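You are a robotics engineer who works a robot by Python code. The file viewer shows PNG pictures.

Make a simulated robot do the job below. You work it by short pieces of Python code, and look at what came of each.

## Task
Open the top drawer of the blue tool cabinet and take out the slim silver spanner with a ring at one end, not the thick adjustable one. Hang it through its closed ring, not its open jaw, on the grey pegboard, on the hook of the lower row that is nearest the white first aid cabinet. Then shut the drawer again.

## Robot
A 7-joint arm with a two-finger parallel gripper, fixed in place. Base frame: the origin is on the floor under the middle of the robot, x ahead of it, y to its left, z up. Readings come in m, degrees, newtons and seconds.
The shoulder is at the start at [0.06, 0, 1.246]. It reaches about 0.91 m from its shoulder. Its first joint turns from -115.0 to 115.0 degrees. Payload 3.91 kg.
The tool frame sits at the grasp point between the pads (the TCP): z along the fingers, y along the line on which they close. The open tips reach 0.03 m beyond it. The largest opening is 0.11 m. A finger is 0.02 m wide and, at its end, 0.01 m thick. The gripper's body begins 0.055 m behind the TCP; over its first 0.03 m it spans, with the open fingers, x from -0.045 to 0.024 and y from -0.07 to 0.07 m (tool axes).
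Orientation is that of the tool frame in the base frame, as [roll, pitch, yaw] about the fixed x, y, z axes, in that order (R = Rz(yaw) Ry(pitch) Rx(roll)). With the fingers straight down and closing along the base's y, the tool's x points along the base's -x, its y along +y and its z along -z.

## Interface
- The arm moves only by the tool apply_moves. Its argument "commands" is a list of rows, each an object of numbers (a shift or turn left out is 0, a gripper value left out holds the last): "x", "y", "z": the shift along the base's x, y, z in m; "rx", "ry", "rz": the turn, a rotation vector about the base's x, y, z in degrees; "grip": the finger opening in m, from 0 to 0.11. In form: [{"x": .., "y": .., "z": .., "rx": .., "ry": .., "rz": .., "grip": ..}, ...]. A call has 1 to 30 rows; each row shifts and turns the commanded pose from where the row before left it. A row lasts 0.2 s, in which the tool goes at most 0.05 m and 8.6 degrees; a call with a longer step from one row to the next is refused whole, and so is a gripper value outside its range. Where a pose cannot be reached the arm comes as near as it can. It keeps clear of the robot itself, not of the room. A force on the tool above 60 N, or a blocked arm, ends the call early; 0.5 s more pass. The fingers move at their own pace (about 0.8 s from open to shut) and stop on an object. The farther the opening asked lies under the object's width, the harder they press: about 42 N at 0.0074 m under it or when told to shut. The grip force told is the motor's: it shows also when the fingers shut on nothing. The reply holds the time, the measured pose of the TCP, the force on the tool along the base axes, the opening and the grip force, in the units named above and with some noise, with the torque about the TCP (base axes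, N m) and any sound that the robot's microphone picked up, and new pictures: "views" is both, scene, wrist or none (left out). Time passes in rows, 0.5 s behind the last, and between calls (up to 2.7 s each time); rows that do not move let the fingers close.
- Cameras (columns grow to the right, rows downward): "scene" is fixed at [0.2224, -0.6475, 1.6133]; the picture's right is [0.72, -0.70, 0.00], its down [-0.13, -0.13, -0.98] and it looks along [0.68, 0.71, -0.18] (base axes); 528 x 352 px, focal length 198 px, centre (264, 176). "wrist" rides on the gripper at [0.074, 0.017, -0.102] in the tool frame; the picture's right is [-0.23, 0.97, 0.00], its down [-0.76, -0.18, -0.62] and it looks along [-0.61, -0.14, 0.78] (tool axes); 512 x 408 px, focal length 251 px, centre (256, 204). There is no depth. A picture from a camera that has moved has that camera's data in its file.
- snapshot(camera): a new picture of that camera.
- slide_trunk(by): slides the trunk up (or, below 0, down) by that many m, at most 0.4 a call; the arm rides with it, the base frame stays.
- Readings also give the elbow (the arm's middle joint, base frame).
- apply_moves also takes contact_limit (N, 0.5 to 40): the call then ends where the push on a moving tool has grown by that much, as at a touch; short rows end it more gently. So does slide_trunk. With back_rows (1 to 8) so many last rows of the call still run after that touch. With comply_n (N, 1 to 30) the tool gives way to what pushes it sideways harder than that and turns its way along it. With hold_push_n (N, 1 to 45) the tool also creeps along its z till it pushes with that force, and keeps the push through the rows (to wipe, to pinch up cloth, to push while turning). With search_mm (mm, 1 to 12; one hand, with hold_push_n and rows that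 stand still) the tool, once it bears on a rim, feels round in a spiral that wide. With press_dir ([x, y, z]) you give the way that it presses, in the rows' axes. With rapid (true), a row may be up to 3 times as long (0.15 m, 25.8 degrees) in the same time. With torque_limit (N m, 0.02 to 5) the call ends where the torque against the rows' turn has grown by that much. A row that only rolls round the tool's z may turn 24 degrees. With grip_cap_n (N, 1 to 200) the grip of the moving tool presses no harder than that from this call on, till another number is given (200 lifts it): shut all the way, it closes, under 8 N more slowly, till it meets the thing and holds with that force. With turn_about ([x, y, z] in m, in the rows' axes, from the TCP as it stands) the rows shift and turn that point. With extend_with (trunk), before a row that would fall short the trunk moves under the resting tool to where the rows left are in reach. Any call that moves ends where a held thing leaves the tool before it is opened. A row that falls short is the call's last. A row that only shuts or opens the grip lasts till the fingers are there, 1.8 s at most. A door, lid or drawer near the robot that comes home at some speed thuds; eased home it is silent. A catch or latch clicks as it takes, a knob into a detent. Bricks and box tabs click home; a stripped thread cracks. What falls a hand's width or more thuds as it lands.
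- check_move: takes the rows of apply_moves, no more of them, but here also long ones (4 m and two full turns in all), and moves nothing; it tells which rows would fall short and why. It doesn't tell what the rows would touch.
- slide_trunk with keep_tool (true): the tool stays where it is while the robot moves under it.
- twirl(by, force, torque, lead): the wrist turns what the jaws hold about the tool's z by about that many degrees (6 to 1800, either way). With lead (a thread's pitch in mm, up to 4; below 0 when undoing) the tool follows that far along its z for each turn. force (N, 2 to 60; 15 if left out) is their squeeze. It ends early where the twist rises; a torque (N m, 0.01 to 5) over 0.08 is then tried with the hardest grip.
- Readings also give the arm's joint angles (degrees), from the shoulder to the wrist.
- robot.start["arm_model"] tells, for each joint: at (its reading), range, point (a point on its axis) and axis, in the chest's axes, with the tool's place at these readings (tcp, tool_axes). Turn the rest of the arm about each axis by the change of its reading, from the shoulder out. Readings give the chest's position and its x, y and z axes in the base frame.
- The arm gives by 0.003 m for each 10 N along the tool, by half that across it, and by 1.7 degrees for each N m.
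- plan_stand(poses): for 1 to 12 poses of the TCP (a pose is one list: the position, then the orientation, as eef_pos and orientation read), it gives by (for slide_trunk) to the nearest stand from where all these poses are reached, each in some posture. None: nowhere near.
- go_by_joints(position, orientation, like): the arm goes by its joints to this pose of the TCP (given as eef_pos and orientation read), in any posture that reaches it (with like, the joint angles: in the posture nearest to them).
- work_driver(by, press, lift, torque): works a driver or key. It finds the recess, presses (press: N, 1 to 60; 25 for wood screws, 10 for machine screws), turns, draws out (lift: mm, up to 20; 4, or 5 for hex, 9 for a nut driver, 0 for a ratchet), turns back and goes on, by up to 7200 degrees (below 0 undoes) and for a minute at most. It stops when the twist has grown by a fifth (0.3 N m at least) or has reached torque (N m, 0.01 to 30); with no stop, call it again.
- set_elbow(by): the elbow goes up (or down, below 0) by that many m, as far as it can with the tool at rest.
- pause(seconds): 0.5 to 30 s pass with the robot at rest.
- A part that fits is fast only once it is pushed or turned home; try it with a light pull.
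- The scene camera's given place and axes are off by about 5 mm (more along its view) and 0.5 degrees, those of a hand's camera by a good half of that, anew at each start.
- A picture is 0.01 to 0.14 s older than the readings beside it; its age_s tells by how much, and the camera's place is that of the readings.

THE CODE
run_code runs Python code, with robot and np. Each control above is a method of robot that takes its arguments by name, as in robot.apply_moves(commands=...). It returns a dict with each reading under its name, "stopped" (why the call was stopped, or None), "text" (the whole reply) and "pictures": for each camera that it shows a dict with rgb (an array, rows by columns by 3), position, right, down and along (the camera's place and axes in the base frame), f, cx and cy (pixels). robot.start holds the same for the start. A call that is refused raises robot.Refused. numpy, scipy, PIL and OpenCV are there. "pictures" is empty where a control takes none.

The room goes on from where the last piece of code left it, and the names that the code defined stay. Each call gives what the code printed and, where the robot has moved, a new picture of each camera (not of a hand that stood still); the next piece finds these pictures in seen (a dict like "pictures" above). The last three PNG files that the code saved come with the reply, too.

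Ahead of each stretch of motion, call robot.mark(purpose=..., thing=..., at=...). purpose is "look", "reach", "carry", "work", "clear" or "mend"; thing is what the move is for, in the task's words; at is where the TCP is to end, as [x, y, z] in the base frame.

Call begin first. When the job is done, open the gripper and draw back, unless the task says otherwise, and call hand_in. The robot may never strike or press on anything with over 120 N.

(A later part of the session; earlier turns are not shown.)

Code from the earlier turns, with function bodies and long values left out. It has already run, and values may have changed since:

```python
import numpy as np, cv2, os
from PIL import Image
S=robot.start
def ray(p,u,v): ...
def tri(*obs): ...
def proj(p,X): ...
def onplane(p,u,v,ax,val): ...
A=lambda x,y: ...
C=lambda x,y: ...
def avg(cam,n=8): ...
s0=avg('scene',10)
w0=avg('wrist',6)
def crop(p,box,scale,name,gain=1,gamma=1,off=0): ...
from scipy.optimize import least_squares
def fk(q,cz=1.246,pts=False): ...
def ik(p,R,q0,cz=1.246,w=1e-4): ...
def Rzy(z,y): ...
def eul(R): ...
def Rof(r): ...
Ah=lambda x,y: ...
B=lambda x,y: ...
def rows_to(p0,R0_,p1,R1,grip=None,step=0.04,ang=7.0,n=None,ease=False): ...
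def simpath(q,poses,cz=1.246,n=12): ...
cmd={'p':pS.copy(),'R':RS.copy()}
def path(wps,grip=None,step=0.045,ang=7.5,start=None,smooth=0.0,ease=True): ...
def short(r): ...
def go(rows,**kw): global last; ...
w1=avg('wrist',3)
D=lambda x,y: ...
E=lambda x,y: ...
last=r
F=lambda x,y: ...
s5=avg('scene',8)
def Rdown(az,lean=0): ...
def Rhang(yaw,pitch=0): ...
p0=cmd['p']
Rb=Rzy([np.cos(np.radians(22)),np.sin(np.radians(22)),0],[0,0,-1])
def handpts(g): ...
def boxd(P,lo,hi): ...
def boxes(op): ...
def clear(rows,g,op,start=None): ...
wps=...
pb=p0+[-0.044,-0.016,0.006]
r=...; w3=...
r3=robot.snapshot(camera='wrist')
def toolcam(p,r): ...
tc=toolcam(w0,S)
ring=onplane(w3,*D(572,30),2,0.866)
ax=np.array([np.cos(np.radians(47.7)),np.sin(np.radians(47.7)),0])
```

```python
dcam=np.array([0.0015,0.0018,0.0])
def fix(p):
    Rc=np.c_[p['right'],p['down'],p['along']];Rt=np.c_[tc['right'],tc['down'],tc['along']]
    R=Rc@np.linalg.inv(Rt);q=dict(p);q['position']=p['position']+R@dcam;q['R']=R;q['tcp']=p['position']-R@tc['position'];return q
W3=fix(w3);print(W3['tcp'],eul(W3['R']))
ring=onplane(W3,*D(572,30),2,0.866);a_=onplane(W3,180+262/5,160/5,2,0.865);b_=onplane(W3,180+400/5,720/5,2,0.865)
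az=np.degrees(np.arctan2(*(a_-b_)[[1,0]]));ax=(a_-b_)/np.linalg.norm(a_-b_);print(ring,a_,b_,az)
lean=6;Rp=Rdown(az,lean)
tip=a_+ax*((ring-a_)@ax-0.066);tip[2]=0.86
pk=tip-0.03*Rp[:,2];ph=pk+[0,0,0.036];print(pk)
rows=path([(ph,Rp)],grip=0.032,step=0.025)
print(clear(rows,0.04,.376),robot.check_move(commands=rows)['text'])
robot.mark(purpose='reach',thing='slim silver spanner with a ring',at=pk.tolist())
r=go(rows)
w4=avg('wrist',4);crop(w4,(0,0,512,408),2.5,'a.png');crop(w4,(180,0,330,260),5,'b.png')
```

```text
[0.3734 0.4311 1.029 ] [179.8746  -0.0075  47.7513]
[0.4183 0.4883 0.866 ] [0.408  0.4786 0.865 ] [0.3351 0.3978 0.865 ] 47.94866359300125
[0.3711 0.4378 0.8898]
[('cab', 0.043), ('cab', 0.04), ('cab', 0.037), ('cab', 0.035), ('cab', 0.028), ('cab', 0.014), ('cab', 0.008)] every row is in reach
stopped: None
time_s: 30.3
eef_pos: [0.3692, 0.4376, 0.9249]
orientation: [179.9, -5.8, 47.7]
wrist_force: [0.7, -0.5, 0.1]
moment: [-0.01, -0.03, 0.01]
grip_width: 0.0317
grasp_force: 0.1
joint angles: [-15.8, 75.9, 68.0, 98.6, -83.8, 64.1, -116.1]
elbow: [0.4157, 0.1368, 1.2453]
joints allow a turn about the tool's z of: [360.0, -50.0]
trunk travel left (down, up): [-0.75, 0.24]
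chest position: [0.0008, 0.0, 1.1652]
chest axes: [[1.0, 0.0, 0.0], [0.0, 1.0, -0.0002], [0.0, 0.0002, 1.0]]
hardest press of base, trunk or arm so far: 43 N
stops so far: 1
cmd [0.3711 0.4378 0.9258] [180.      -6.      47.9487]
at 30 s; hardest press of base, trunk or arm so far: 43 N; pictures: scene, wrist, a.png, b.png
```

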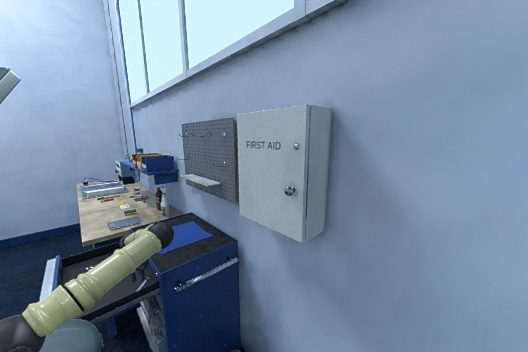

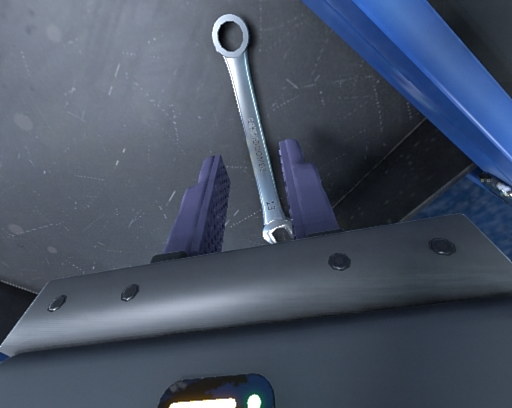

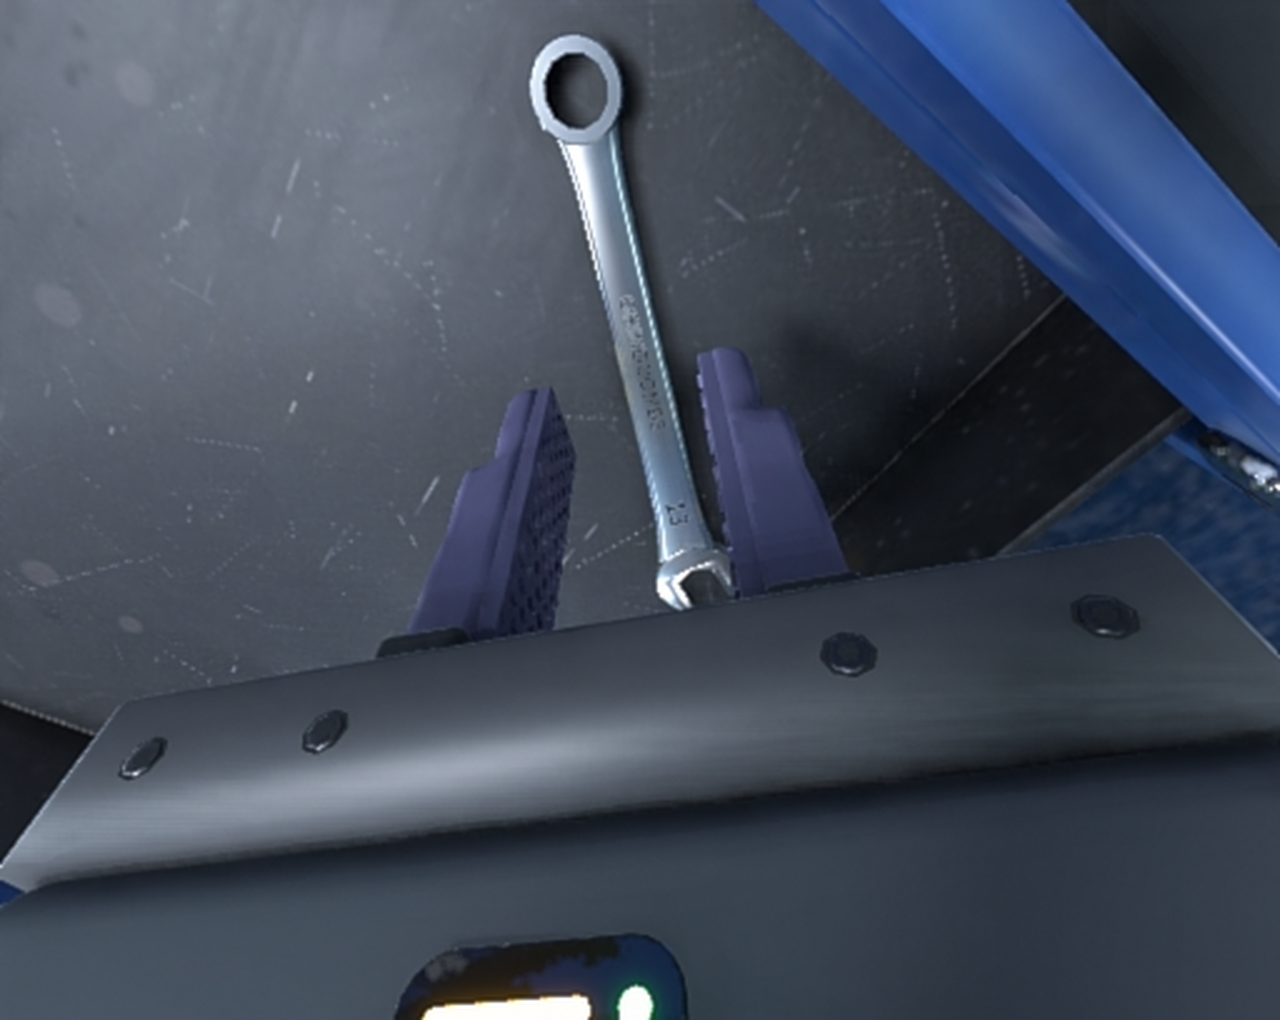

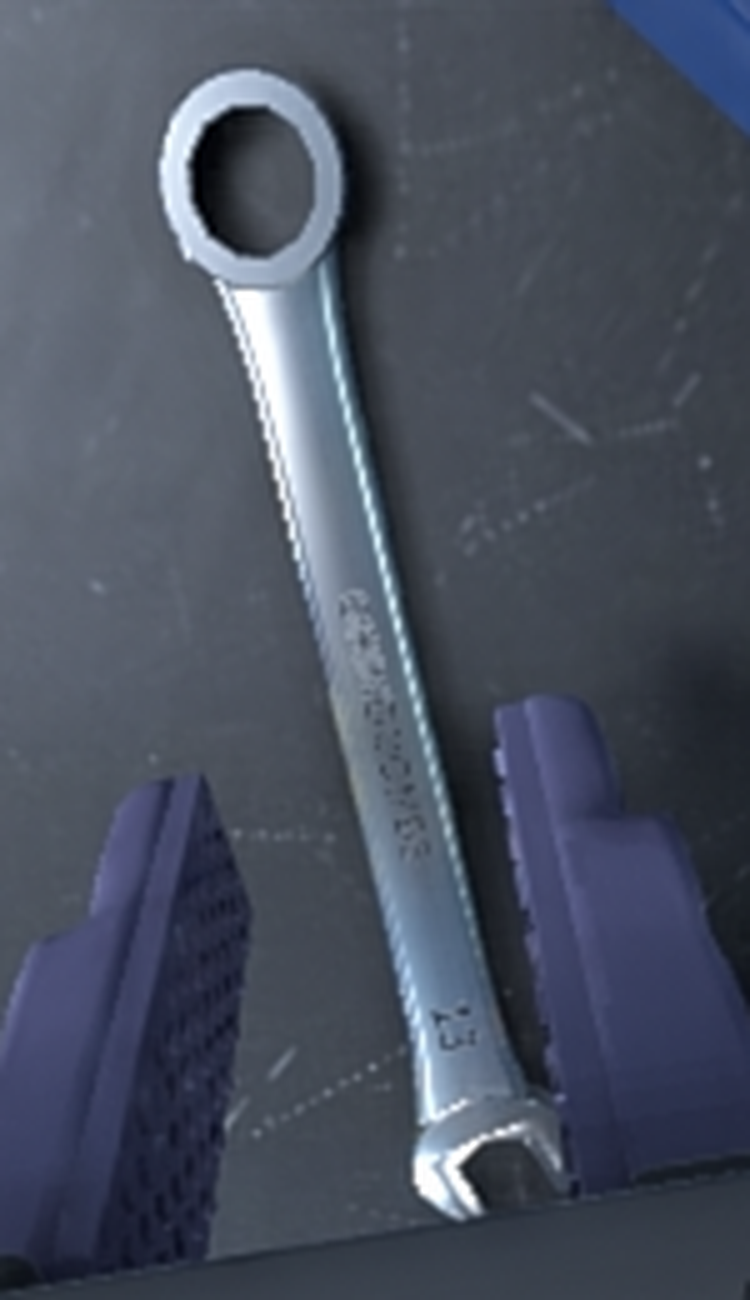

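```python
W4=fix(w4);print(W4['tcp'],eul(W4['R']))
G=lambda x,y:(180+x/5,y/5)
for n,a,b in[('spot1',D(200,188),D(57,303)),('spot2',D(73,381),D(40,573) ),('spot3',D(172,407),D(40,573)),('spot4',D(238,451),D(130,624)),('scr',G(455,226),G(560,418)),('scr2',G(37,665),D(430,490)),('scr3',G(252,793),G(255,1133)),('13',G(395,698),G(455,1026)),('ring',G(243,55),G(252,180)),('jawroot',G(422,793),G(485,1143)),('dot',D(367,269),D(310,376))]:
    print(n,*tri((W3,*a),(W4,*b)))
for z in(.862,.866):
    print(onplane(W4,*G(252,180),2,z+.003),onplane(W4,*G(290,340),2,z),onplane(W4,*G(455,1026),2,z))
print('cab edge',onplane(W4,*D(815,3),2,0.966),onplane(W4,*D(1277,440),2,0.966),onplane(W3,*D(680,3),2,0.966))
```

```text
[0.3736 0.4379 0.9247] [179.8776  -5.8938  47.823 ]
spot1 [0.2875 0.5885 0.8497] [0.0005, 0.0005]
spot2 [0.1674 0.5988 0.8535] [0.019, 0.019]
spot3 [0.1729 0.5782 0.8519] [0.0001, 0.0001]
spot4 [0.1621 0.545  0.85  ] [0.0, 0.0]
scr [0.421  0.4466 0.8797] [0.0009, 0.0009]
scr2 [0.2927 0.4715 0.8502] [0.0002, 0.0002]
scr3 [0.2907 0.4114 0.8462] [0.0007, 0.0007]
13 [0.3352 0.3978 0.8528] [0.0011, 0.0011]
ring [0.4197 0.4884 0.8675] [0.0009, 0.0009]
jawroot [0.3188 0.3786 0.8542] [0.0008, 0.0008]
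dot [0.2569 0.5368 0.772 ] [0.0032, 0.0032]
[0.4204 0.4882 0.865 ] [0.4091 0.4763 0.862 ] [0.3407 0.4008 0.862 ]
[0.4206 0.4879 0.869 ] [0.4096 0.4762 0.866 ] [0.3427 0.4025 0.866 ]
cab edge [0.4421 0.465  0.966 ] [0.4431 0.3921 0.966 ] [0.4413 0.4665 0.966 ]
at 30 s; hardest press of base, trunk or arm so far: 43 N; pictures: none, as the robot has not moved
```

```python
pts=[onplane(W4,*G(*uv),2,z) for uv,z in[((252,180),.859),((290,340),.856),((378,720),.856),((455,1026),.856)]]
for P in pts:print(P,W4['R'].T@(P-W4['tcp']))
yoff=np.mean([(W4['R'].T@(P-W4['tcp']))[1] for P in pts[1:3]]);print(yoff)
p1=cmd['p']+cmd['R'][:,1]*yoff+[0,0,-0.030]
rows=path([(p1,cmd['R'])],step=0.005,ease=False)+[dict(z=-0.002)]*11
robot.mark(purpose='reach',thing='slim silver spanner with a ring',at=[float(p1[0]),float(p1[1]),0.882])
r=go(rows,contact_limit=3)
w5=avg('wrist',3);crop(w5,(0,0,512,408),2.5,'a.png')
```

```text
[0.4201 0.4888 0.859 ] [0.0619 0.0002 0.0724]
[0.4084 0.4765 0.856 ] [ 0.0446 -0.0002  0.0736]
[0.3742 0.4395 0.856 ] [-0.0055 -0.0007  0.0685]
[0.3376 0.3983 0.856 ] [-0.0602 -0.0002  0.0628]
-0.00042639264517762367
stopped: stopped in row 16: the force on the tool changed by as much as was asked; the commanded pose now lies on the row's line, as far along as the tool got
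time_s: 33.9
eef_pos: [0.3704, 0.4382, 0.8822]
orientation: [-180.0, -5.8, 47.7]
wrist_force: [0.8, -0.2, 1.1]
moment: [0.07, 0.03, 0.0]
grip_width: 0.0317
grasp_force: 0.2
joint angles: [-16.9, 80.1, 64.8, 97.2, -88.3, 61.5, -114.8]
elbow: [0.4182, 0.1449, 1.2211]
joints allow a turn about the tool's z of: [290.0, -50.0]
trunk travel left (down, up): [-0.753, 0.237]
chest position: [0.001, 0.0004, 1.1676]
chest axes: [[1.0, 0.0, -0.0001], [0.0, 1.0, 0.0], [0.0001, 0.0, 1.0]]
hardest press of base, trunk or arm so far: 43 N
stops so far: 1
stopped in row 16: the force on the tool changed by as much as was asked; the commanded pose now lies on the row's line, as far along as the tool got
cmd [0.3704 0.4382 0.8822] [180.   -5.8  47.7]
at 34 s; hardest press of base, trunk or arm so far: 43 N; pictures: scene, wrist, a.png
```

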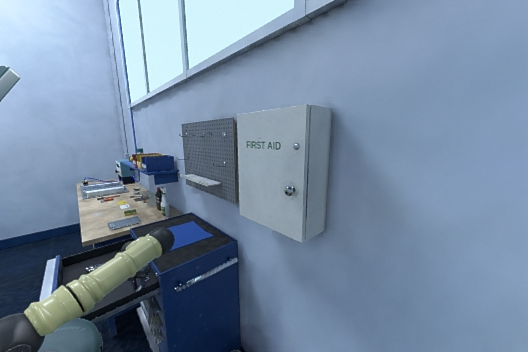

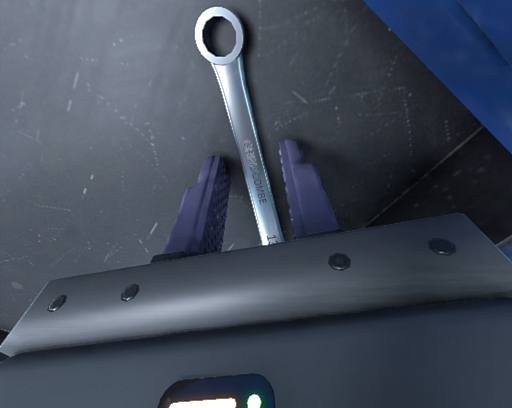

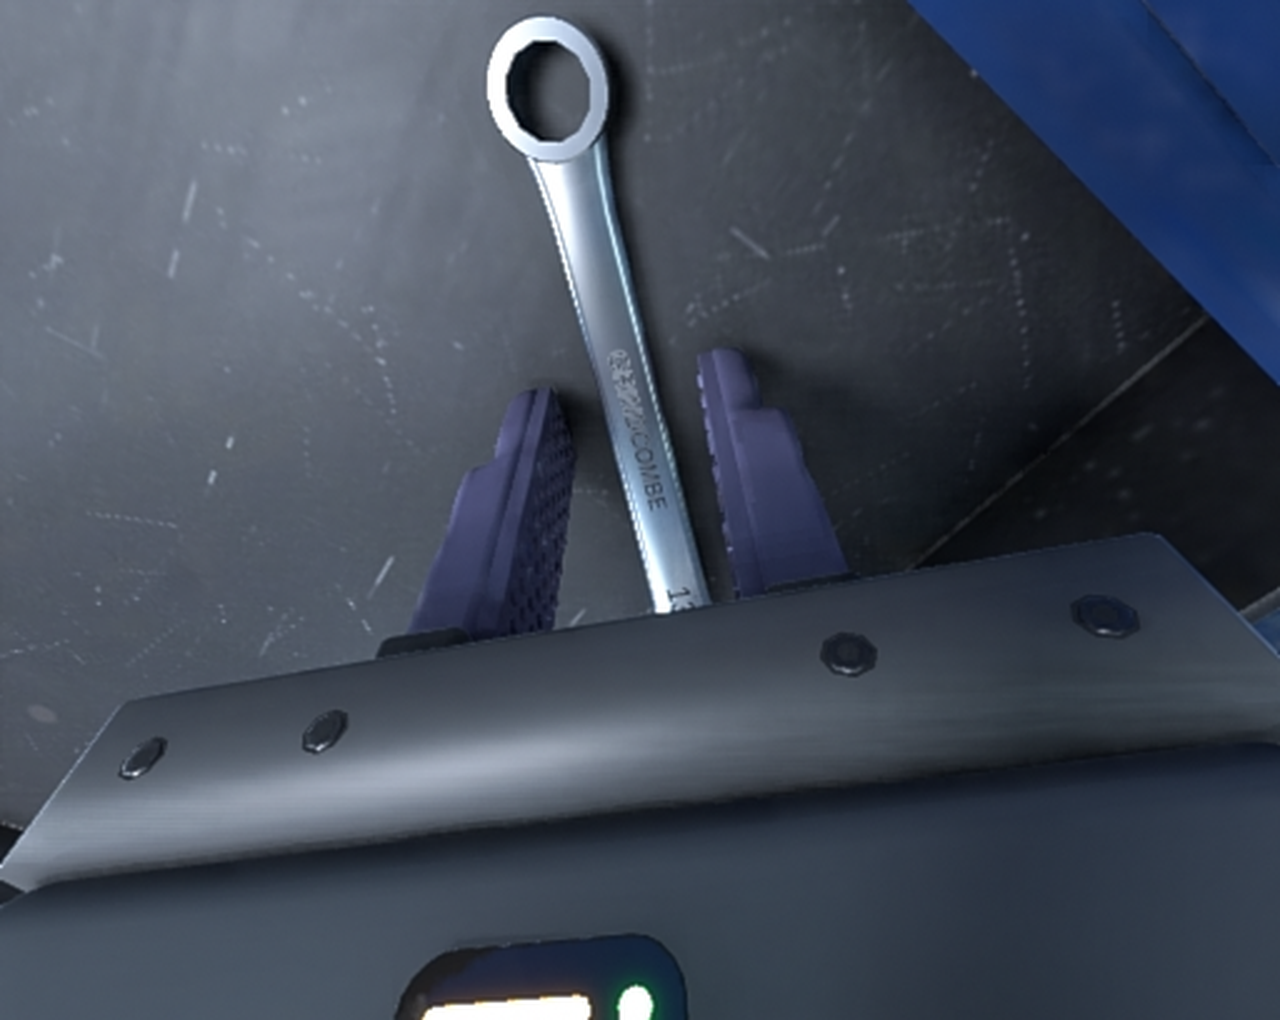

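```python
robot.mark(purpose='reach',thing='slim silver spanner with a ring',at=cmd['p'].tolist())
r=go([dict(grip=0.0)])
w6=avg('wrist',3);crop(w6,(0,0,512,408),2.5,'a.png')
# plan the way to the hook
q=np.array(last['joint angles']);cz=last['chest position'][2]+0.237
for yaw in(0,10,20):
  for o in simpath(q,[([0.35,0.43,1.14],cmd['R']),([0.55,0.40,1.36],Rdown(25,55)),([0.72,0.39,1.39],Rhang(yaw,6)),([0.84,0.40,1.385],Rhang(yaw,6))],cz):print(yaw,*o)
```

```text
stopped: None
time_s: 34.4
eef_pos: [0.3703, 0.4383, 0.8822]
orientation: [-180.0, -5.8, 47.7]
wrist_force: [-0.3, -0.2, 1.4]
mean force: [-0.03, 0.13, 1.07]
moment: [0.03, 0.01, 0.0]
grip_width: 0.0124
grasp_force: 41.5
joint angles: [-16.9, 80.1, 64.8, 97.2, -88.2, 61.5, -114.9]
elbow: [0.4182, 0.1449, 1.2211]
joints allow a turn about the tool's z of: [290.0, -50.0]
trunk travel left (down, up): [-0.753, 0.237]
chest position: [0.0009, 0.0004, 1.1676]
chest axes: [[1.0, 0.0, -0.0001], [0.0, 1.0, -0.0001], [0.0001, 0.0001, 1.0]]
hardest press of base, trunk or arm so far: 43 N
stops so far: 1
cmd [0.3704 0.4382 0.8822] [180.   -5.8  47.7]
0 [ -17.   77.   65.  102.  -87.   62. -111.] 0.0 [0.42 0.14 1.48]
0 [  -0.   59.   71.  108. -126.   62.  -78.] 0.0 [0.4  0.04 1.59]
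0 [ -17.   70.   48.   75. -159.   80.  -56.] 0.0 [0.41 0.13 1.51]
0 [ -28.   88.   55.   19. -164.   46.  -71.] 0.0 [0.39 0.21 1.39]
10 [ -17.   77.   65.  102.  -87.   62. -111.] 0.0 [0.42 0.14 1.48]
10 [  -0.   59.   71.  108. -126.   62.  -78.] 0.0 [0.4  0.04 1.59]
10 [ -14.   66.   43.   81. -164.   72.  -48.] 0.0 [0.41 0.11 1.54]
10 [ -21.   80.   39.   39. -164.   44.  -53.] 0.0 [0.41 0.16 1.44]
20 [ -17.   77.   65.  102.  -87.   62. -111.] 0.0 [0.42 0.14 1.48]
20 [  -0.   59.   71.  108. -126.   62.  -78.] 0.0 [0.4  0.04 1.59]
20 [ -33.   56.    2.   85. -164.   59.  -12.] 0.0 [0.35 0.19 1.59]
20 [ -31.   74.   -4.   45. -163.   35.  -12.] 0.0 [0.39 0.19 1.48]
at 34 s; hardest press of base, trunk or arm so far: 43 N; pictures: scene, wrist, a.png
```

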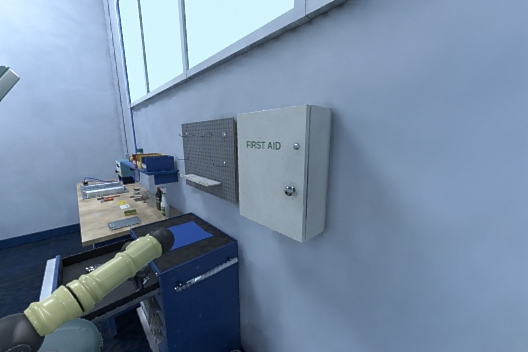

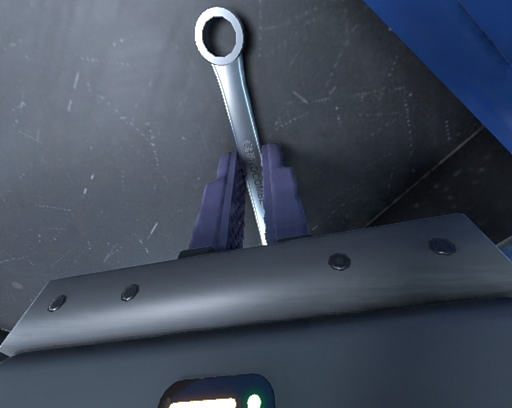

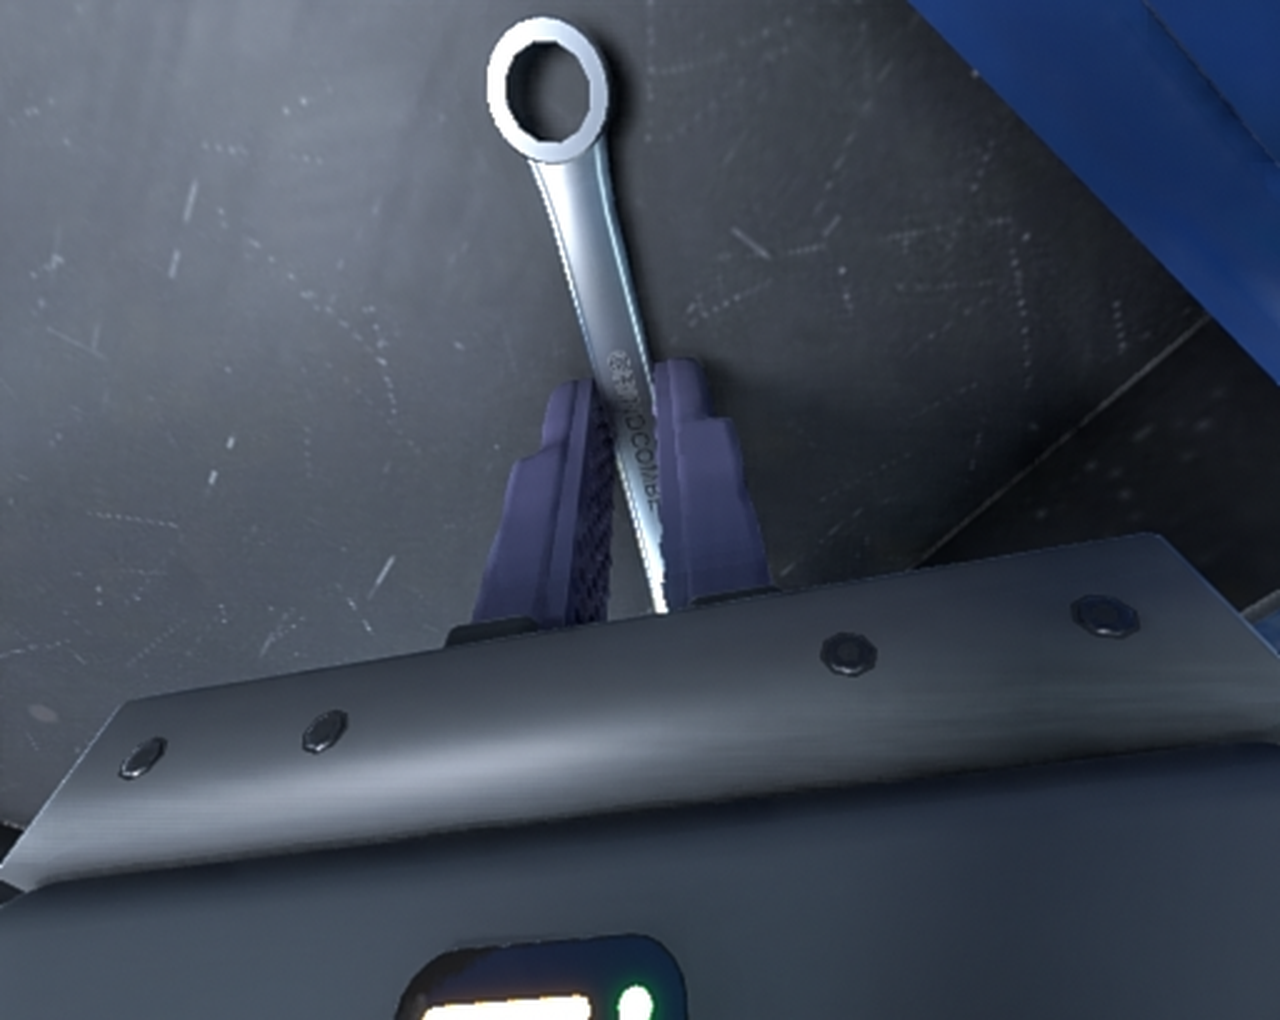

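```python
robot.mark(purpose='carry',thing='slim silver spanner with a ring',at=(cmd['p']+[0,0,0.23]).tolist())
r=robot.slide_trunk(by=0.23);last=r;short(r)
cmd['p']=cmd['p']+[0,0,0.23]
w7=avg('wrist',3);crop(w7,(0,0,512,408),2.5,'a.png')
for yaw in(0,10):
  for pit in(6,-20):
    wps=[([0.67,0.45,1.44],Rhang(yaw,6)),([0.77,0.395,1.42],Rhang(yaw,pit)),([0.83,0.395,1.39],Rhang(yaw,pit))]
    rows=[];a=(cmd['p'],cmd['R'])
    for b in wps:rows+=rows_to(*a,*b,n=4);a=b
    print(yaw,pit,robot.check_move(commands=rows)['text'])
```

```text
stopped: None
time_s: 37.7
eef_pos: [0.371, 0.4376, 1.1113]
orientation: [-180.0, -5.8, 47.7]
wrist_force: [0.8, -0.8, -1.0]
moment: [0.0, -0.04, 0.01]
grip_width: 0.0124
grasp_force: 42.0
joint angles: [-16.9, 79.9, 64.8, 97.4, -88.1, 61.5, -114.8]
elbow: [0.4171, 0.1454, 1.4495]
trunk travel left (down, up): [-0.983, 0.007]
chest position: [0.0005, 0.001, 1.3962]
chest axes: [[1.0, 0.0, -0.0002], [0.0, 1.0, -0.0002], [0.0002, 0.0002, 1.0]]
hardest press of base, trunk or arm so far: 43 N
stops so far: 1
0 6 every row is in reach
0 -20 every row is in reach
10 6 every row is in reach
10 -20 every row is in reach
at 38 s; hardest press of base, trunk or arm so far: 43 N; pictures: scene, wrist, a.png
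```

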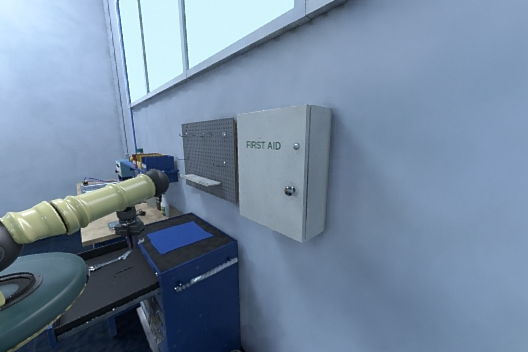

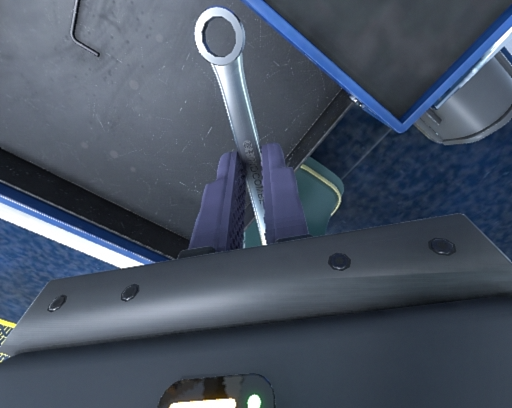

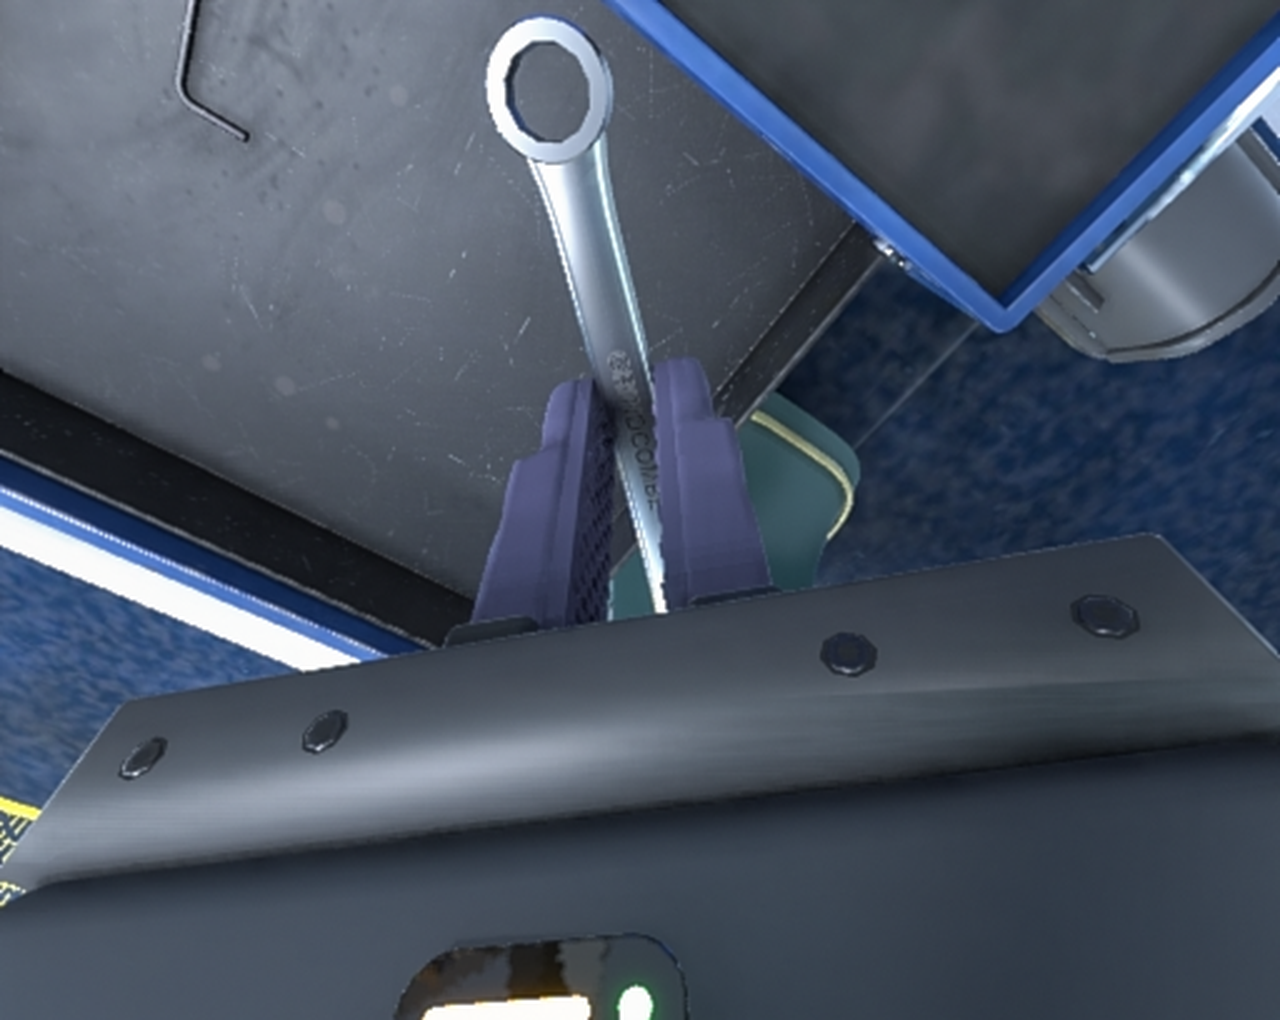

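```python
print('shelf right',onplane(s0,*B(612,878),0,0.90),onplane(s0,*B(452,915),0,0.80))
v1=np.array([0.66,0.455,1.43])
rows=path([(v1,Rhang(0,6))],ang=7)
ck=robot.check_move(commands=rows)['text'];print(len(rows),ck)
if ck.startswith('every'):
    robot.mark(purpose='carry',thing='slim silver spanner with a ring',at=[0.82,0.395,1.39])
    r=go(rows)
    w8=avg('wrist',5);crop(w8,(0,0,512,408),2.5,'a.png');r8=r
```

```text
shelf right [0.9    0.4564 1.3339] [0.8    0.4483 1.3311]
17 every row is in reach
stopped: None
time_s: 41.7
eef_pos: [0.6596, 0.4525, 1.4301]
orientation: [1.2, -84.2, 179.0]
wrist_force: [0.3, -0.2, -1.5]
moment: [0.0, 0.03, 0.02]
grip_width: 0.0123
grasp_force: 42.0
joint angles: [-26.4, 63.5, 44.1, 75.7, -147.7, 82.7, -58.0]
elbow: [0.3713, 0.1797, 1.5494]
joints allow a turn about the tool's z of: [240.0, -130.0]
trunk travel left (down, up): [-0.983, 0.007]
chest position: [-0.0002, 0.0009, 1.3983]
chest axes: [[1.0, 0.0, -0.0002], [0.0, 1.0, -0.0001], [0.0002, 0.0001, 1.0]]
hardest press of base, trunk or arm so far: 43 N
stops so far: 1
cmd [0.66  0.455 1.43 ] [  0. -84. 180.]
at 42 s; hardest press of base, trunk or arm so far: 43 N; pictures: scene, wrist, a.png
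```

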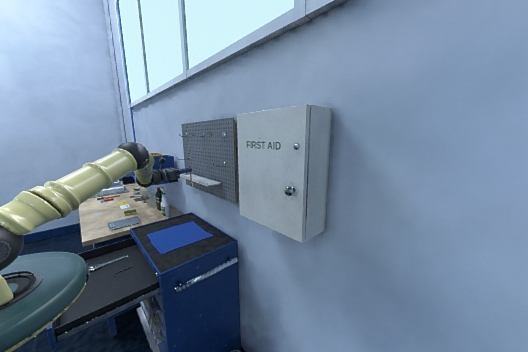

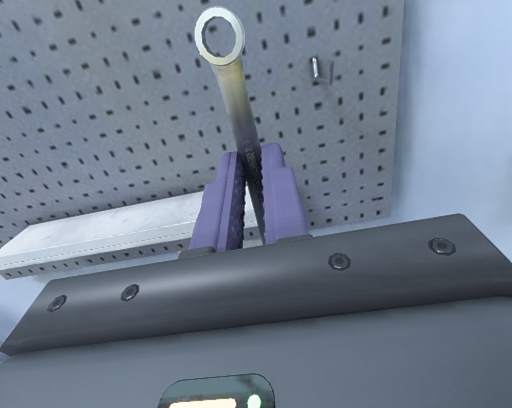

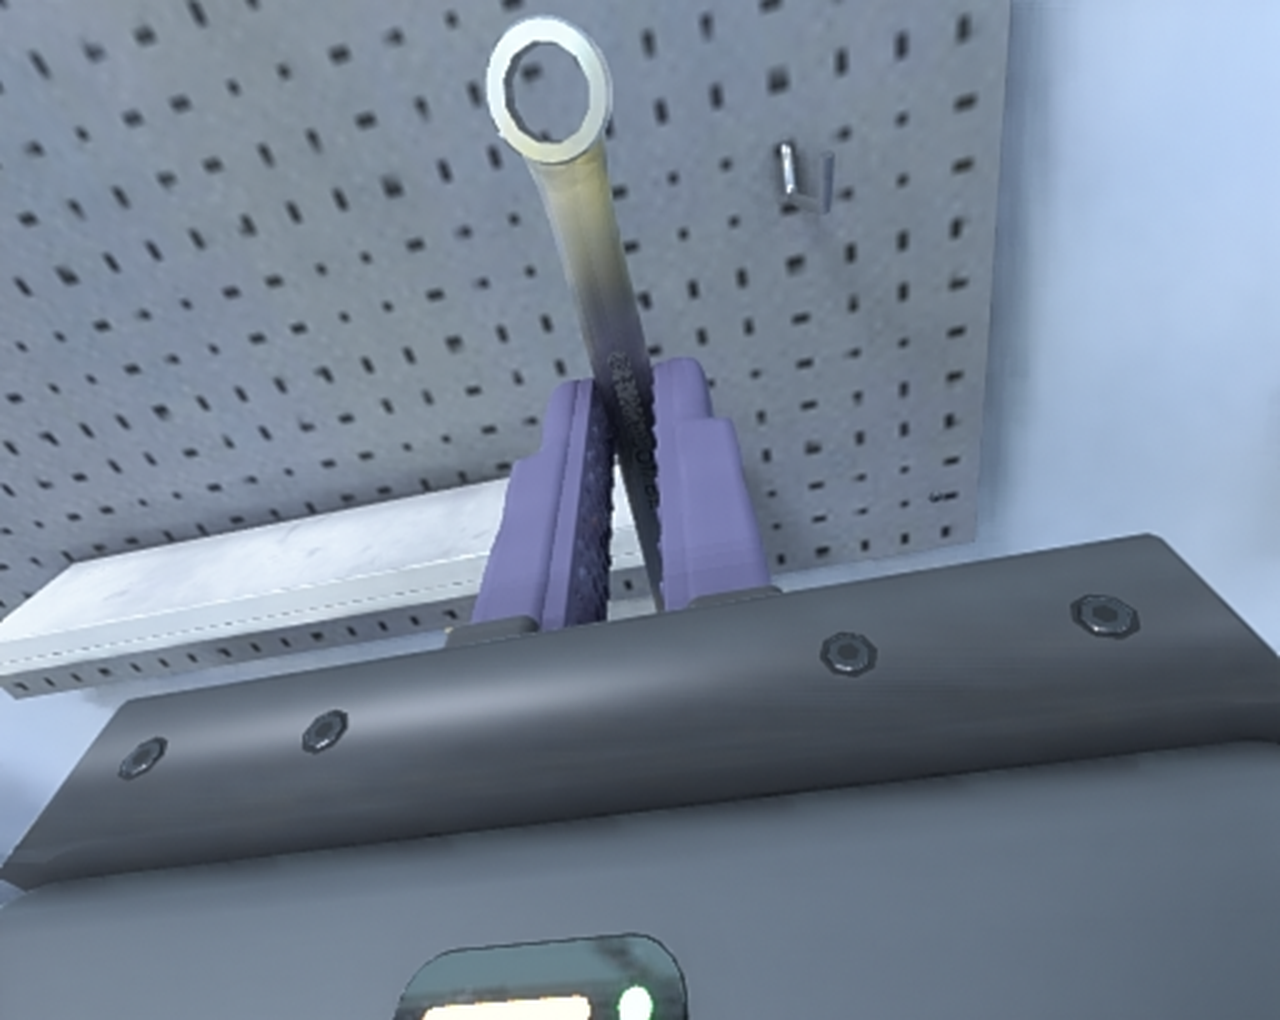

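```python
crop(w8,(300,45,345,100),20,'a.png',gain=1.5,off=40)
crop(s0,(208,156,232,172),40,'b.png',gain=3,off=50)
W8=fix(w8);print(W8['position'],W8['tcp'])
for n,a,b in[('tip',D(786,148),B(520,652)),('bend',D(792,197),B(540,678)),('root',D(827,210),B(665,678)),('top',D(829,155),B(655,632)),('BR',D(975,540),B(785,1125))]:
    print(n,*tri((W8,*a),(s0,*b)))
print('BL',tri((W8,*D(15,699)),(fix(w1),*D(461,362))),tri((W8,*D(15,699)),(s0,*B(195,888))))
print('shelf back-left',tri((W8,*D(75,561)),(s0,*B(270,768))))
```

```text
[0.5509 0.4342 1.496 ] [0.6608 0.4523 1.4339]
tip [0.8139 0.392  1.4717] [0.0009, 0.0009]
bend [0.823  0.3902 1.456 ] [0.0013, 0.0013]
root [0.8784 0.3663 1.4458] [0.0086, 0.0086]
top [0.8734 0.365  1.4692] [0.0089, 0.0089]
BR [0.8837 0.2867 1.2308] [0.0077, 0.0077]
BL (array([0.8744, 1.0047, 1.2239]), [0.0048, 0.0048]) (array([0.8812, 1.0017, 1.2345]), [0.0141, 0.0141])
shelf back-left (array([0.9008, 0.8937, 1.3311]), [0.0104, 0.0104])
at 42 s; hardest press of base, trunk or arm so far: 43 N; pictures: a.png, b.png
```

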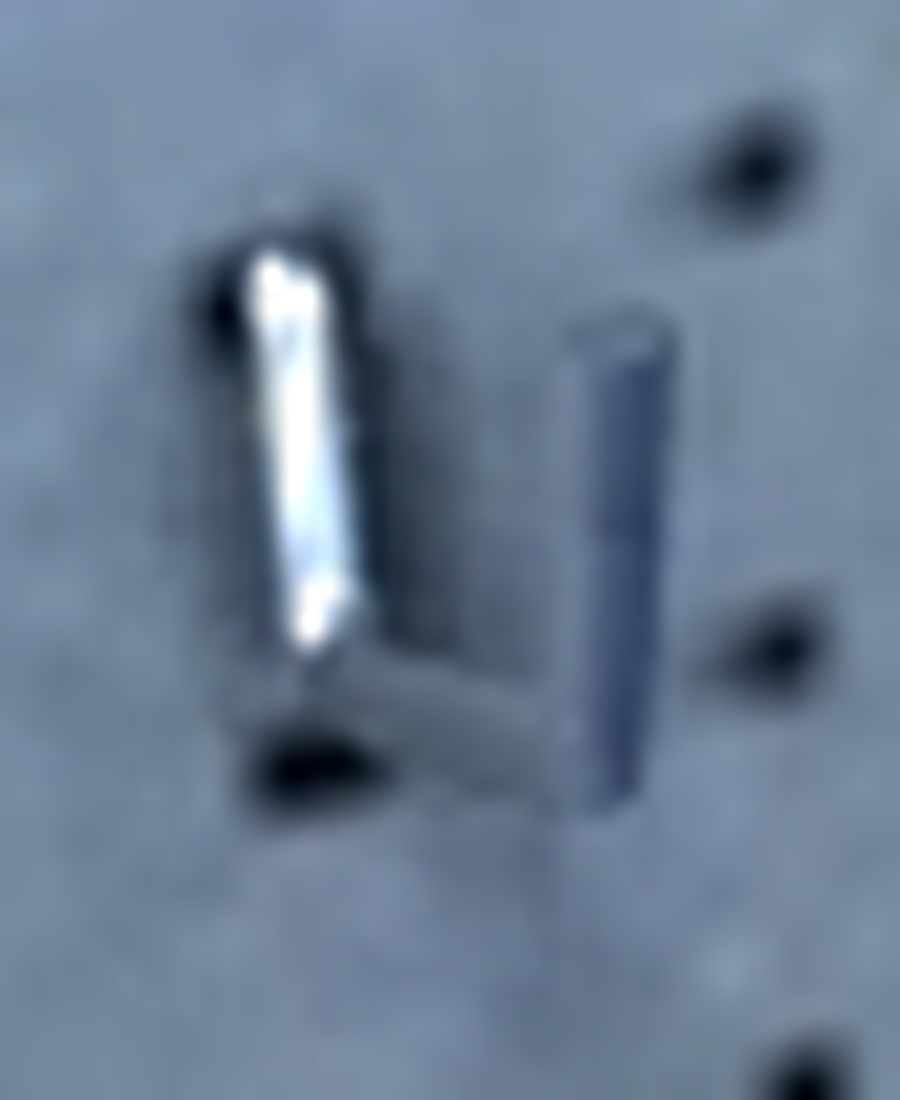

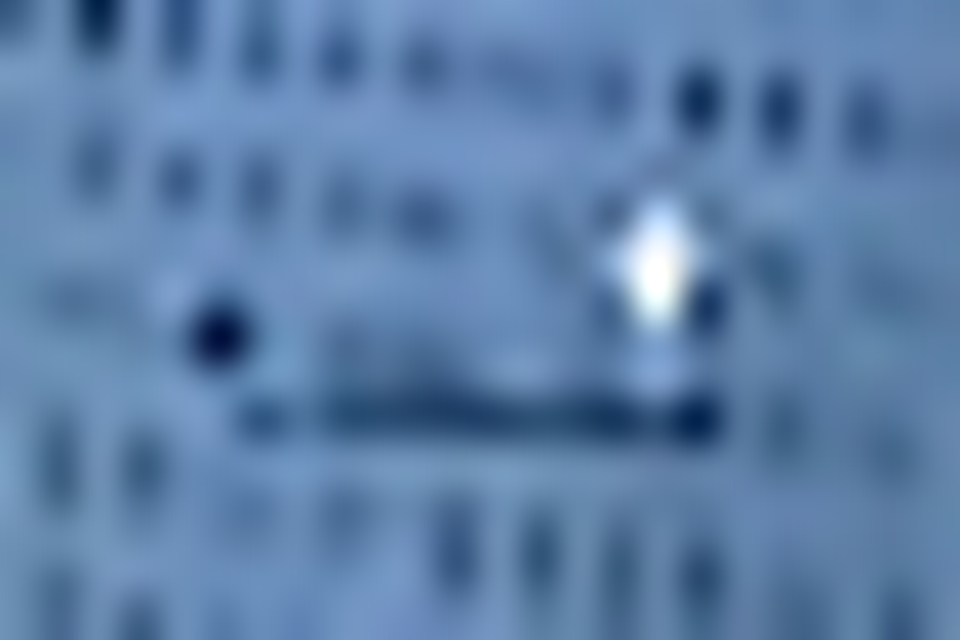

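```python
H=lambda x,y:(300+x/20,45+y/20)
Hs=lambda x,y:(208+x/40,156+y/40)
for n,a,b in[('tip',H(620,345),Hs(205,310)),('bend',H(590,760),Hs(265,410)),('root',H(305,660),Hs(680,410)),('top',H(285,270),Hs(660,225))]:
    print(n,*tri((W8,*a),(s0,*b)))
for y in(0.37,0.375,0.38):
    print(y,[onplane(W8,*H(*uv),1,y) for uv in[(620,345),(590,760),(305,660),(285,270)]])
print('rod d',np.linalg.norm(onplane(W8,*H(555,550),0,.81)-onplane(W8,*H(665,535),0,.81)))
# board hole pitch for scale
print([onplane(W8,*D(*uv),0,0.89) for uv in[(964,28),(965,102),(963,164),(957,227),(958,284),(956,331),(955,376),(951,421)]])
```

```text
tip [0.8055 0.3799 1.4719] [0.0041, 0.0041]
bend [0.8144 0.3806 1.4551] [0.0053, 0.0053]
root [0.8865 0.3818 1.45  ] [0.0036, 0.0036]
top [0.884  0.3816 1.4746] [0.0076, 0.0076]
0.37 [array([0.85  , 0.37  , 1.4628]), array([0.864 , 0.37  , 1.4411]), array([0.9598, 0.37  , 1.4355]), array([0.953 , 0.37  , 1.4611])]
0.375 [array([0.8267, 0.375 , 1.4654]), array([0.8396, 0.375 , 1.4453]), array([0.928 , 0.375 , 1.4402]), array([0.9217, 0.375 , 1.4638])]
0.38 [array([0.8034, 0.38  , 1.468 ]), array([0.8152, 0.38  , 1.4496]), array([0.8962, 0.38  , 1.4449]), array([0.8904, 0.38  , 1.4665])]
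rod d 0.0049245022125068245
[array([0.89  , 0.302 , 1.4934]), array([0.89  , 0.3003, 1.4659]), array([0.89  , 0.3001, 1.4408]), array([0.89  , 0.3017, 1.4133]), array([0.89  , 0.3001, 1.3851]), array([0.89  , 0.3001, 1.3601]), array([0.89  , 0.2996, 1.3342]), array([0.89  , 0.3008, 1.3064])]
at 42 s; hardest press of base, trunk or arm so far: 43 N; pictures: none, as the robot has not moved
```

```python
ims=[]
for p in(w6,w7,w8):
    ims.append(Image.fromarray(p['rgb']).crop((188,0,252,76)).resize((640,760),Image.BICUBIC))
im=Image.new('RGB',(1920,760));[im.paste(a,(640*i,0)) for i,a in enumerate(ims)];im.save('a.png')
from scipy.ndimage import map_coordinates
def ringedges(p,c,rmax):
    g=p['rgb'].astype(float).mean(2);ins=[];outs=[]
    for a in np.radians(np.arange(0,360,5)):
        rr=np.arange(2,rmax,.1);u=c[0]+rr*np.cos(a);v=c[1]+rr*np.sin(a)*1.2
        if v.min()<0.5:
            m=v>0.5;rr,u,v=rr[m],u[m],v[m]
        pr=map_coordinates(g,[v-.5,u-.5],order=1);dg=np.gradient(np.convolve(pr,np.ones(7)/7,'same'));dg[:6]=0;dg[-6:]=0
        i=dg.argmax();ins.append((u[i],v[i]))
        j=dg.argmin()
        if j>i and not(50<np.degrees(a)<115) and j<len(rr)-8:outs.append((u[j],v[j]))
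    return np.array(ins),np.array(outs)
def circ(P):
    f=lambda c:np.hypot(P[:,0]-c[0],P[:,1]-c[1])-c[2]
    r=least_squares(f,[*P[:,:2].mean(0),.007],loss='soft_l1',f_scale=2e-4);return r.x,np.std(r.fun)
for p,c,rm in[(w3,(228.6,11.5),16),(w4,(230.4,36),24),(w5,(219.5,36.5),31),(w6,(219.5,36.5),31)]:
    i_,o_=ringedges(p,c,rm);W=fix(p)
    for z in(.856,.860,.864):
        print(z,*circ(np.array([onplane(W,*uv,2,z) for uv in i_])),*circ(np.array([onplane(W,*uv,2,z) for uv in o_])))
    print(W['tcp'])
```

```text
0.856 [0.4176 0.4892 0.0074] 0.0006009739771642497 [0.4176 0.4894 0.0106] 0.00043495111093792626
0.86 [0.4179 0.489  0.0072] 0.0005922548424884834 [0.4179 0.4891 0.0105] 0.0004286133703154388
0.864 [0.4181 0.4888 0.0071] 0.0005835353925462132 [0.4181 0.4889 0.0103] 0.00042227625703949876
[0.3734 0.4311 1.029 ]
0.856 [0.4197 0.4889 0.0076] 0.0007105652066354877 [0.4197 0.489  0.0107] 0.00013674902255094728
0.86 [0.4199 0.4885 0.0074] 0.000694560002760633 [0.4199 0.4886 0.0105] 0.0001336567295161088
0.864 [0.4201 0.4881 0.0072] 0.0006785546837433748 [0.4201 0.4883 0.0102] 0.00013056514037049555
[0.3736 0.4379 0.9247]
0.856 [0.4188 0.4882 0.0077] 0.00046333063751255975 [0.4187 0.4883 0.011 ] 8.102795389323454e-05
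0.86 [0.4191 0.4877 0.0075] 0.0004497232648798342 [0.419  0.4878 0.0106] 7.864642689901233e-05
0.864 [0.4193 0.4872 0.0073] 0.0004361161796156287 [0.4193 0.4873 0.0103] 7.626557116337891e-05
[0.3736 0.4372 0.8827]
0.856 [0.4185 0.4883 0.0077] 0.00010207999691443723 [0.4185 0.4884 0.0109] 6.693240865449658e-05
0.86 [0.4188 0.4878 0.0075] 9.908455961594598e-05 [0.4188 0.4879 0.0106] 6.496866834021269e-05
0.864 [0.4191 0.4873 0.0073] 9.60892168666789e-05 [0.4191 0.4874 0.0103] 6.300496030933387e-05
[0.3735 0.4373 0.8826]
at 42 s; hardest press of base, trunk or arm so far: 43 N; pictures: a.png
```

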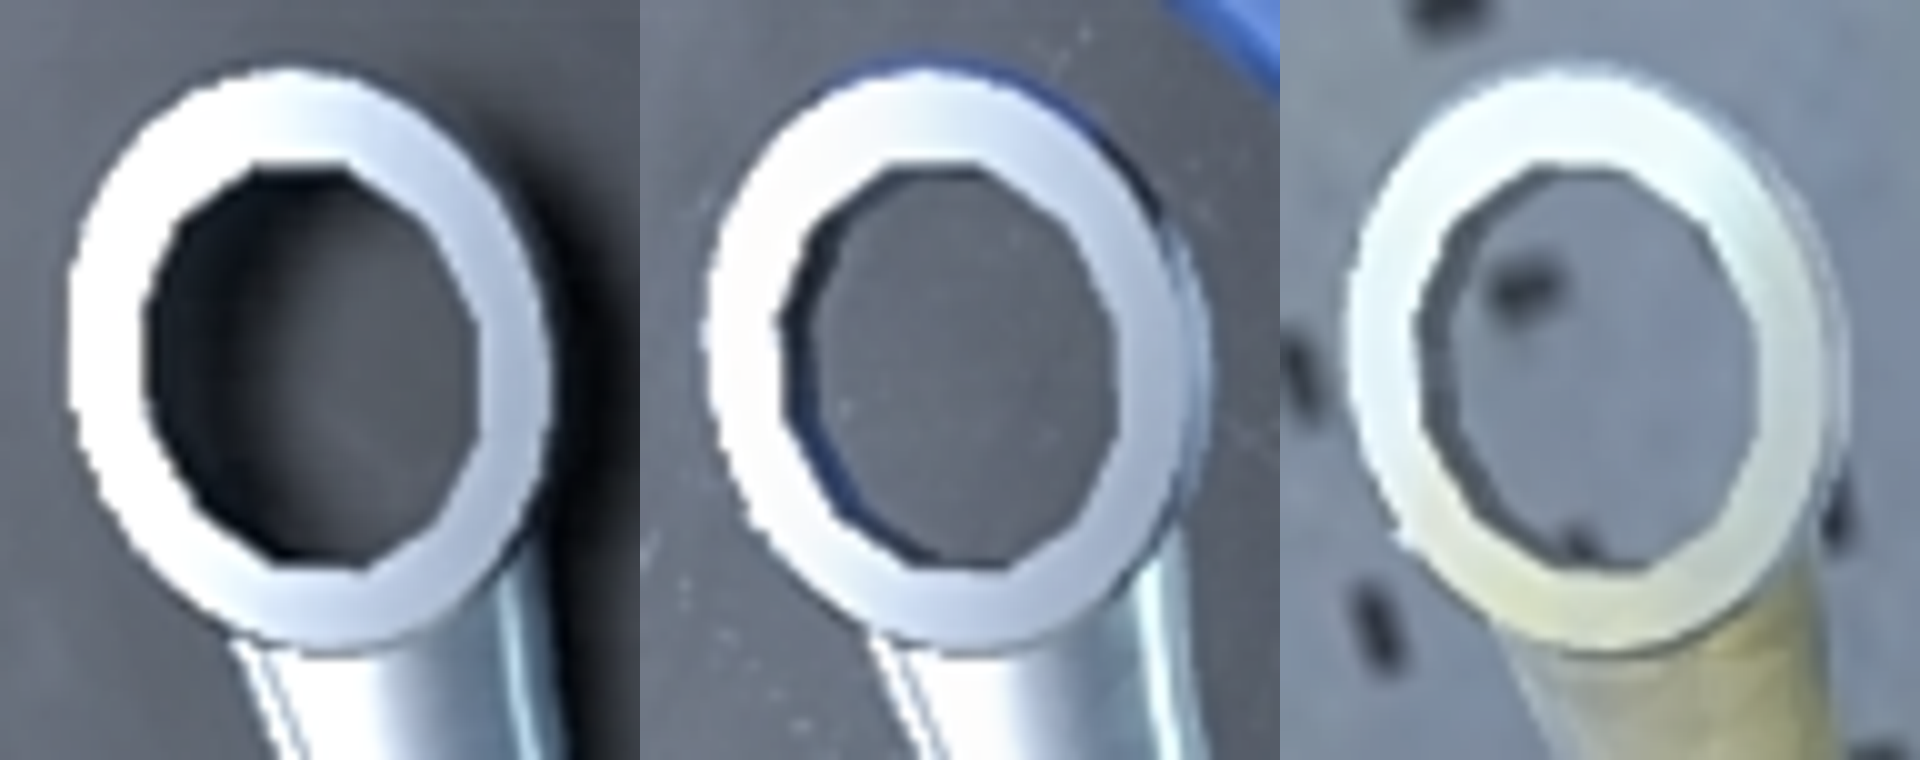

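```python
W6=fix(w6)
ring_t=W6['R'].T@(np.array([0.4188,0.4878,0.8557])-W6['tcp']);axis_t=W6['R'].T@np.array([0,0,-1.]);print(ring_t,axis_t)
camt=tc['position']+dcam;print(camt)
def rpose(c,tau):
    R=Rhang(0,5.9-tau);return np.array(c)-R@ring_t,R
tipE=np.array([0.805,0.380,1.469])
R38=rpose(tipE,38)[1];vd=R38@(ring_t-camt);vd/=np.linalg.norm(vd);print(vd)
c1=tipE-0.04*vd;pp=rpose(c1,38);print(c1,pp[0])
rows=path([pp],ang=5,step=0.03)
ck=robot.check_move(commands=rows)['text'];print(len(rows),ck)
seq=[rpose([0.815,0.38,1.451],30),rpose([0.83,0.38,1.449],12),rpose([0.85,0.38,1.445],0)]
rr=list(rows);a=pp
for b in seq:rr+=rows_to(*a,*b,n=3);a=b
print(robot.check_move(commands=rr)['text'])
for o in simpath(np.array(last['joint angles']),[pp]+seq,1.398):print(*o)
```

```text
[ 0.0648 -0.0004  0.0337] [-0.1024 -0.0013  0.9948]
[ 0.0731  0.0182 -0.1028]
[ 0.8058  0.135  -0.5766]
[0.7728 0.3746 1.4921] [0.7098 0.3742 1.4551]
10 every row is in reach
every row is in reach
[ -12.   57.   59.   66. -106.   64.  -94.] 0.0 [0.38 0.1  1.59]
[ -15.   64.   53.   61. -119.   58.  -87.] 0.0 [0.4  0.12 1.55]
[ -18.   70.   45.   58. -143.   59.  -67.] 0.0 [0.41 0.14 1.51]
[ -22.   78.   40.   44. -157.   57.  -59.] 0.0 [0.41 0.16 1.45]
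at 42 s; hardest press of base, trunk or arm so far: 43 N; pictures: scene, wrist
```

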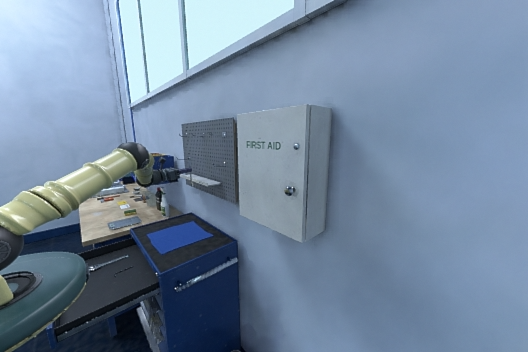

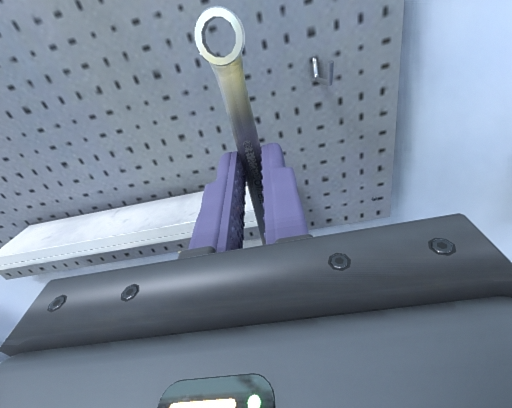

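```python
robot.mark(purpose='carry',thing='slim silver spanner with a ring',at=[0.82,0.38,1.38])
r=go(rows);r9=r
w9=avg('wrist',6);crop(w9,(0,0,512,408),2.5,'a.png');crop(w9,(180,0,260,80),14,'b.png')
W9=fix(w9);print(W9['tcp'],W9['tcp']+W9['R']@ring_t,proj(W9,tipE))
```

```text
stopped: None
time_s: 44.2
eef_pos: [0.7096, 0.373, 1.4554]
orientation: [-179.8, -58.0, 0.0]
wrist_force: [0.0, -0.7, -1.3]
moment: [-0.04, 0.01, 0.01]
grip_width: 0.0123
grasp_force: 41.9
joint angles: [-12.2, 56.3, 58.2, 67.1, -105.6, 63.1, -93.8]
elbow: [0.3798, 0.1003, 1.602]
joints allow a turn about the tool's z of: [290.0, -80.0]
trunk travel left (down, up): [-0.983, 0.007]
chest position: [-0.0001, 0.0012, 1.3979]
chest axes: [[1.0, 0.0, -0.0003], [0.0, 1.0, -0.0003], [0.0003, 0.0003, 1.0]]
hardest press of base, trunk or arm so far: 43 N
stops so far: 1
cmd [0.7098 0.3742 1.4551] [-180.   -57.9   -0. ]
[0.7131 0.3717 1.4575] [0.7759 0.3722 1.4948] [218.6456  47.07  ]
at 44 s; hardest press of base, trunk or arm so far: 43 N; pictures: scene, wrist, a.png, b.png
```

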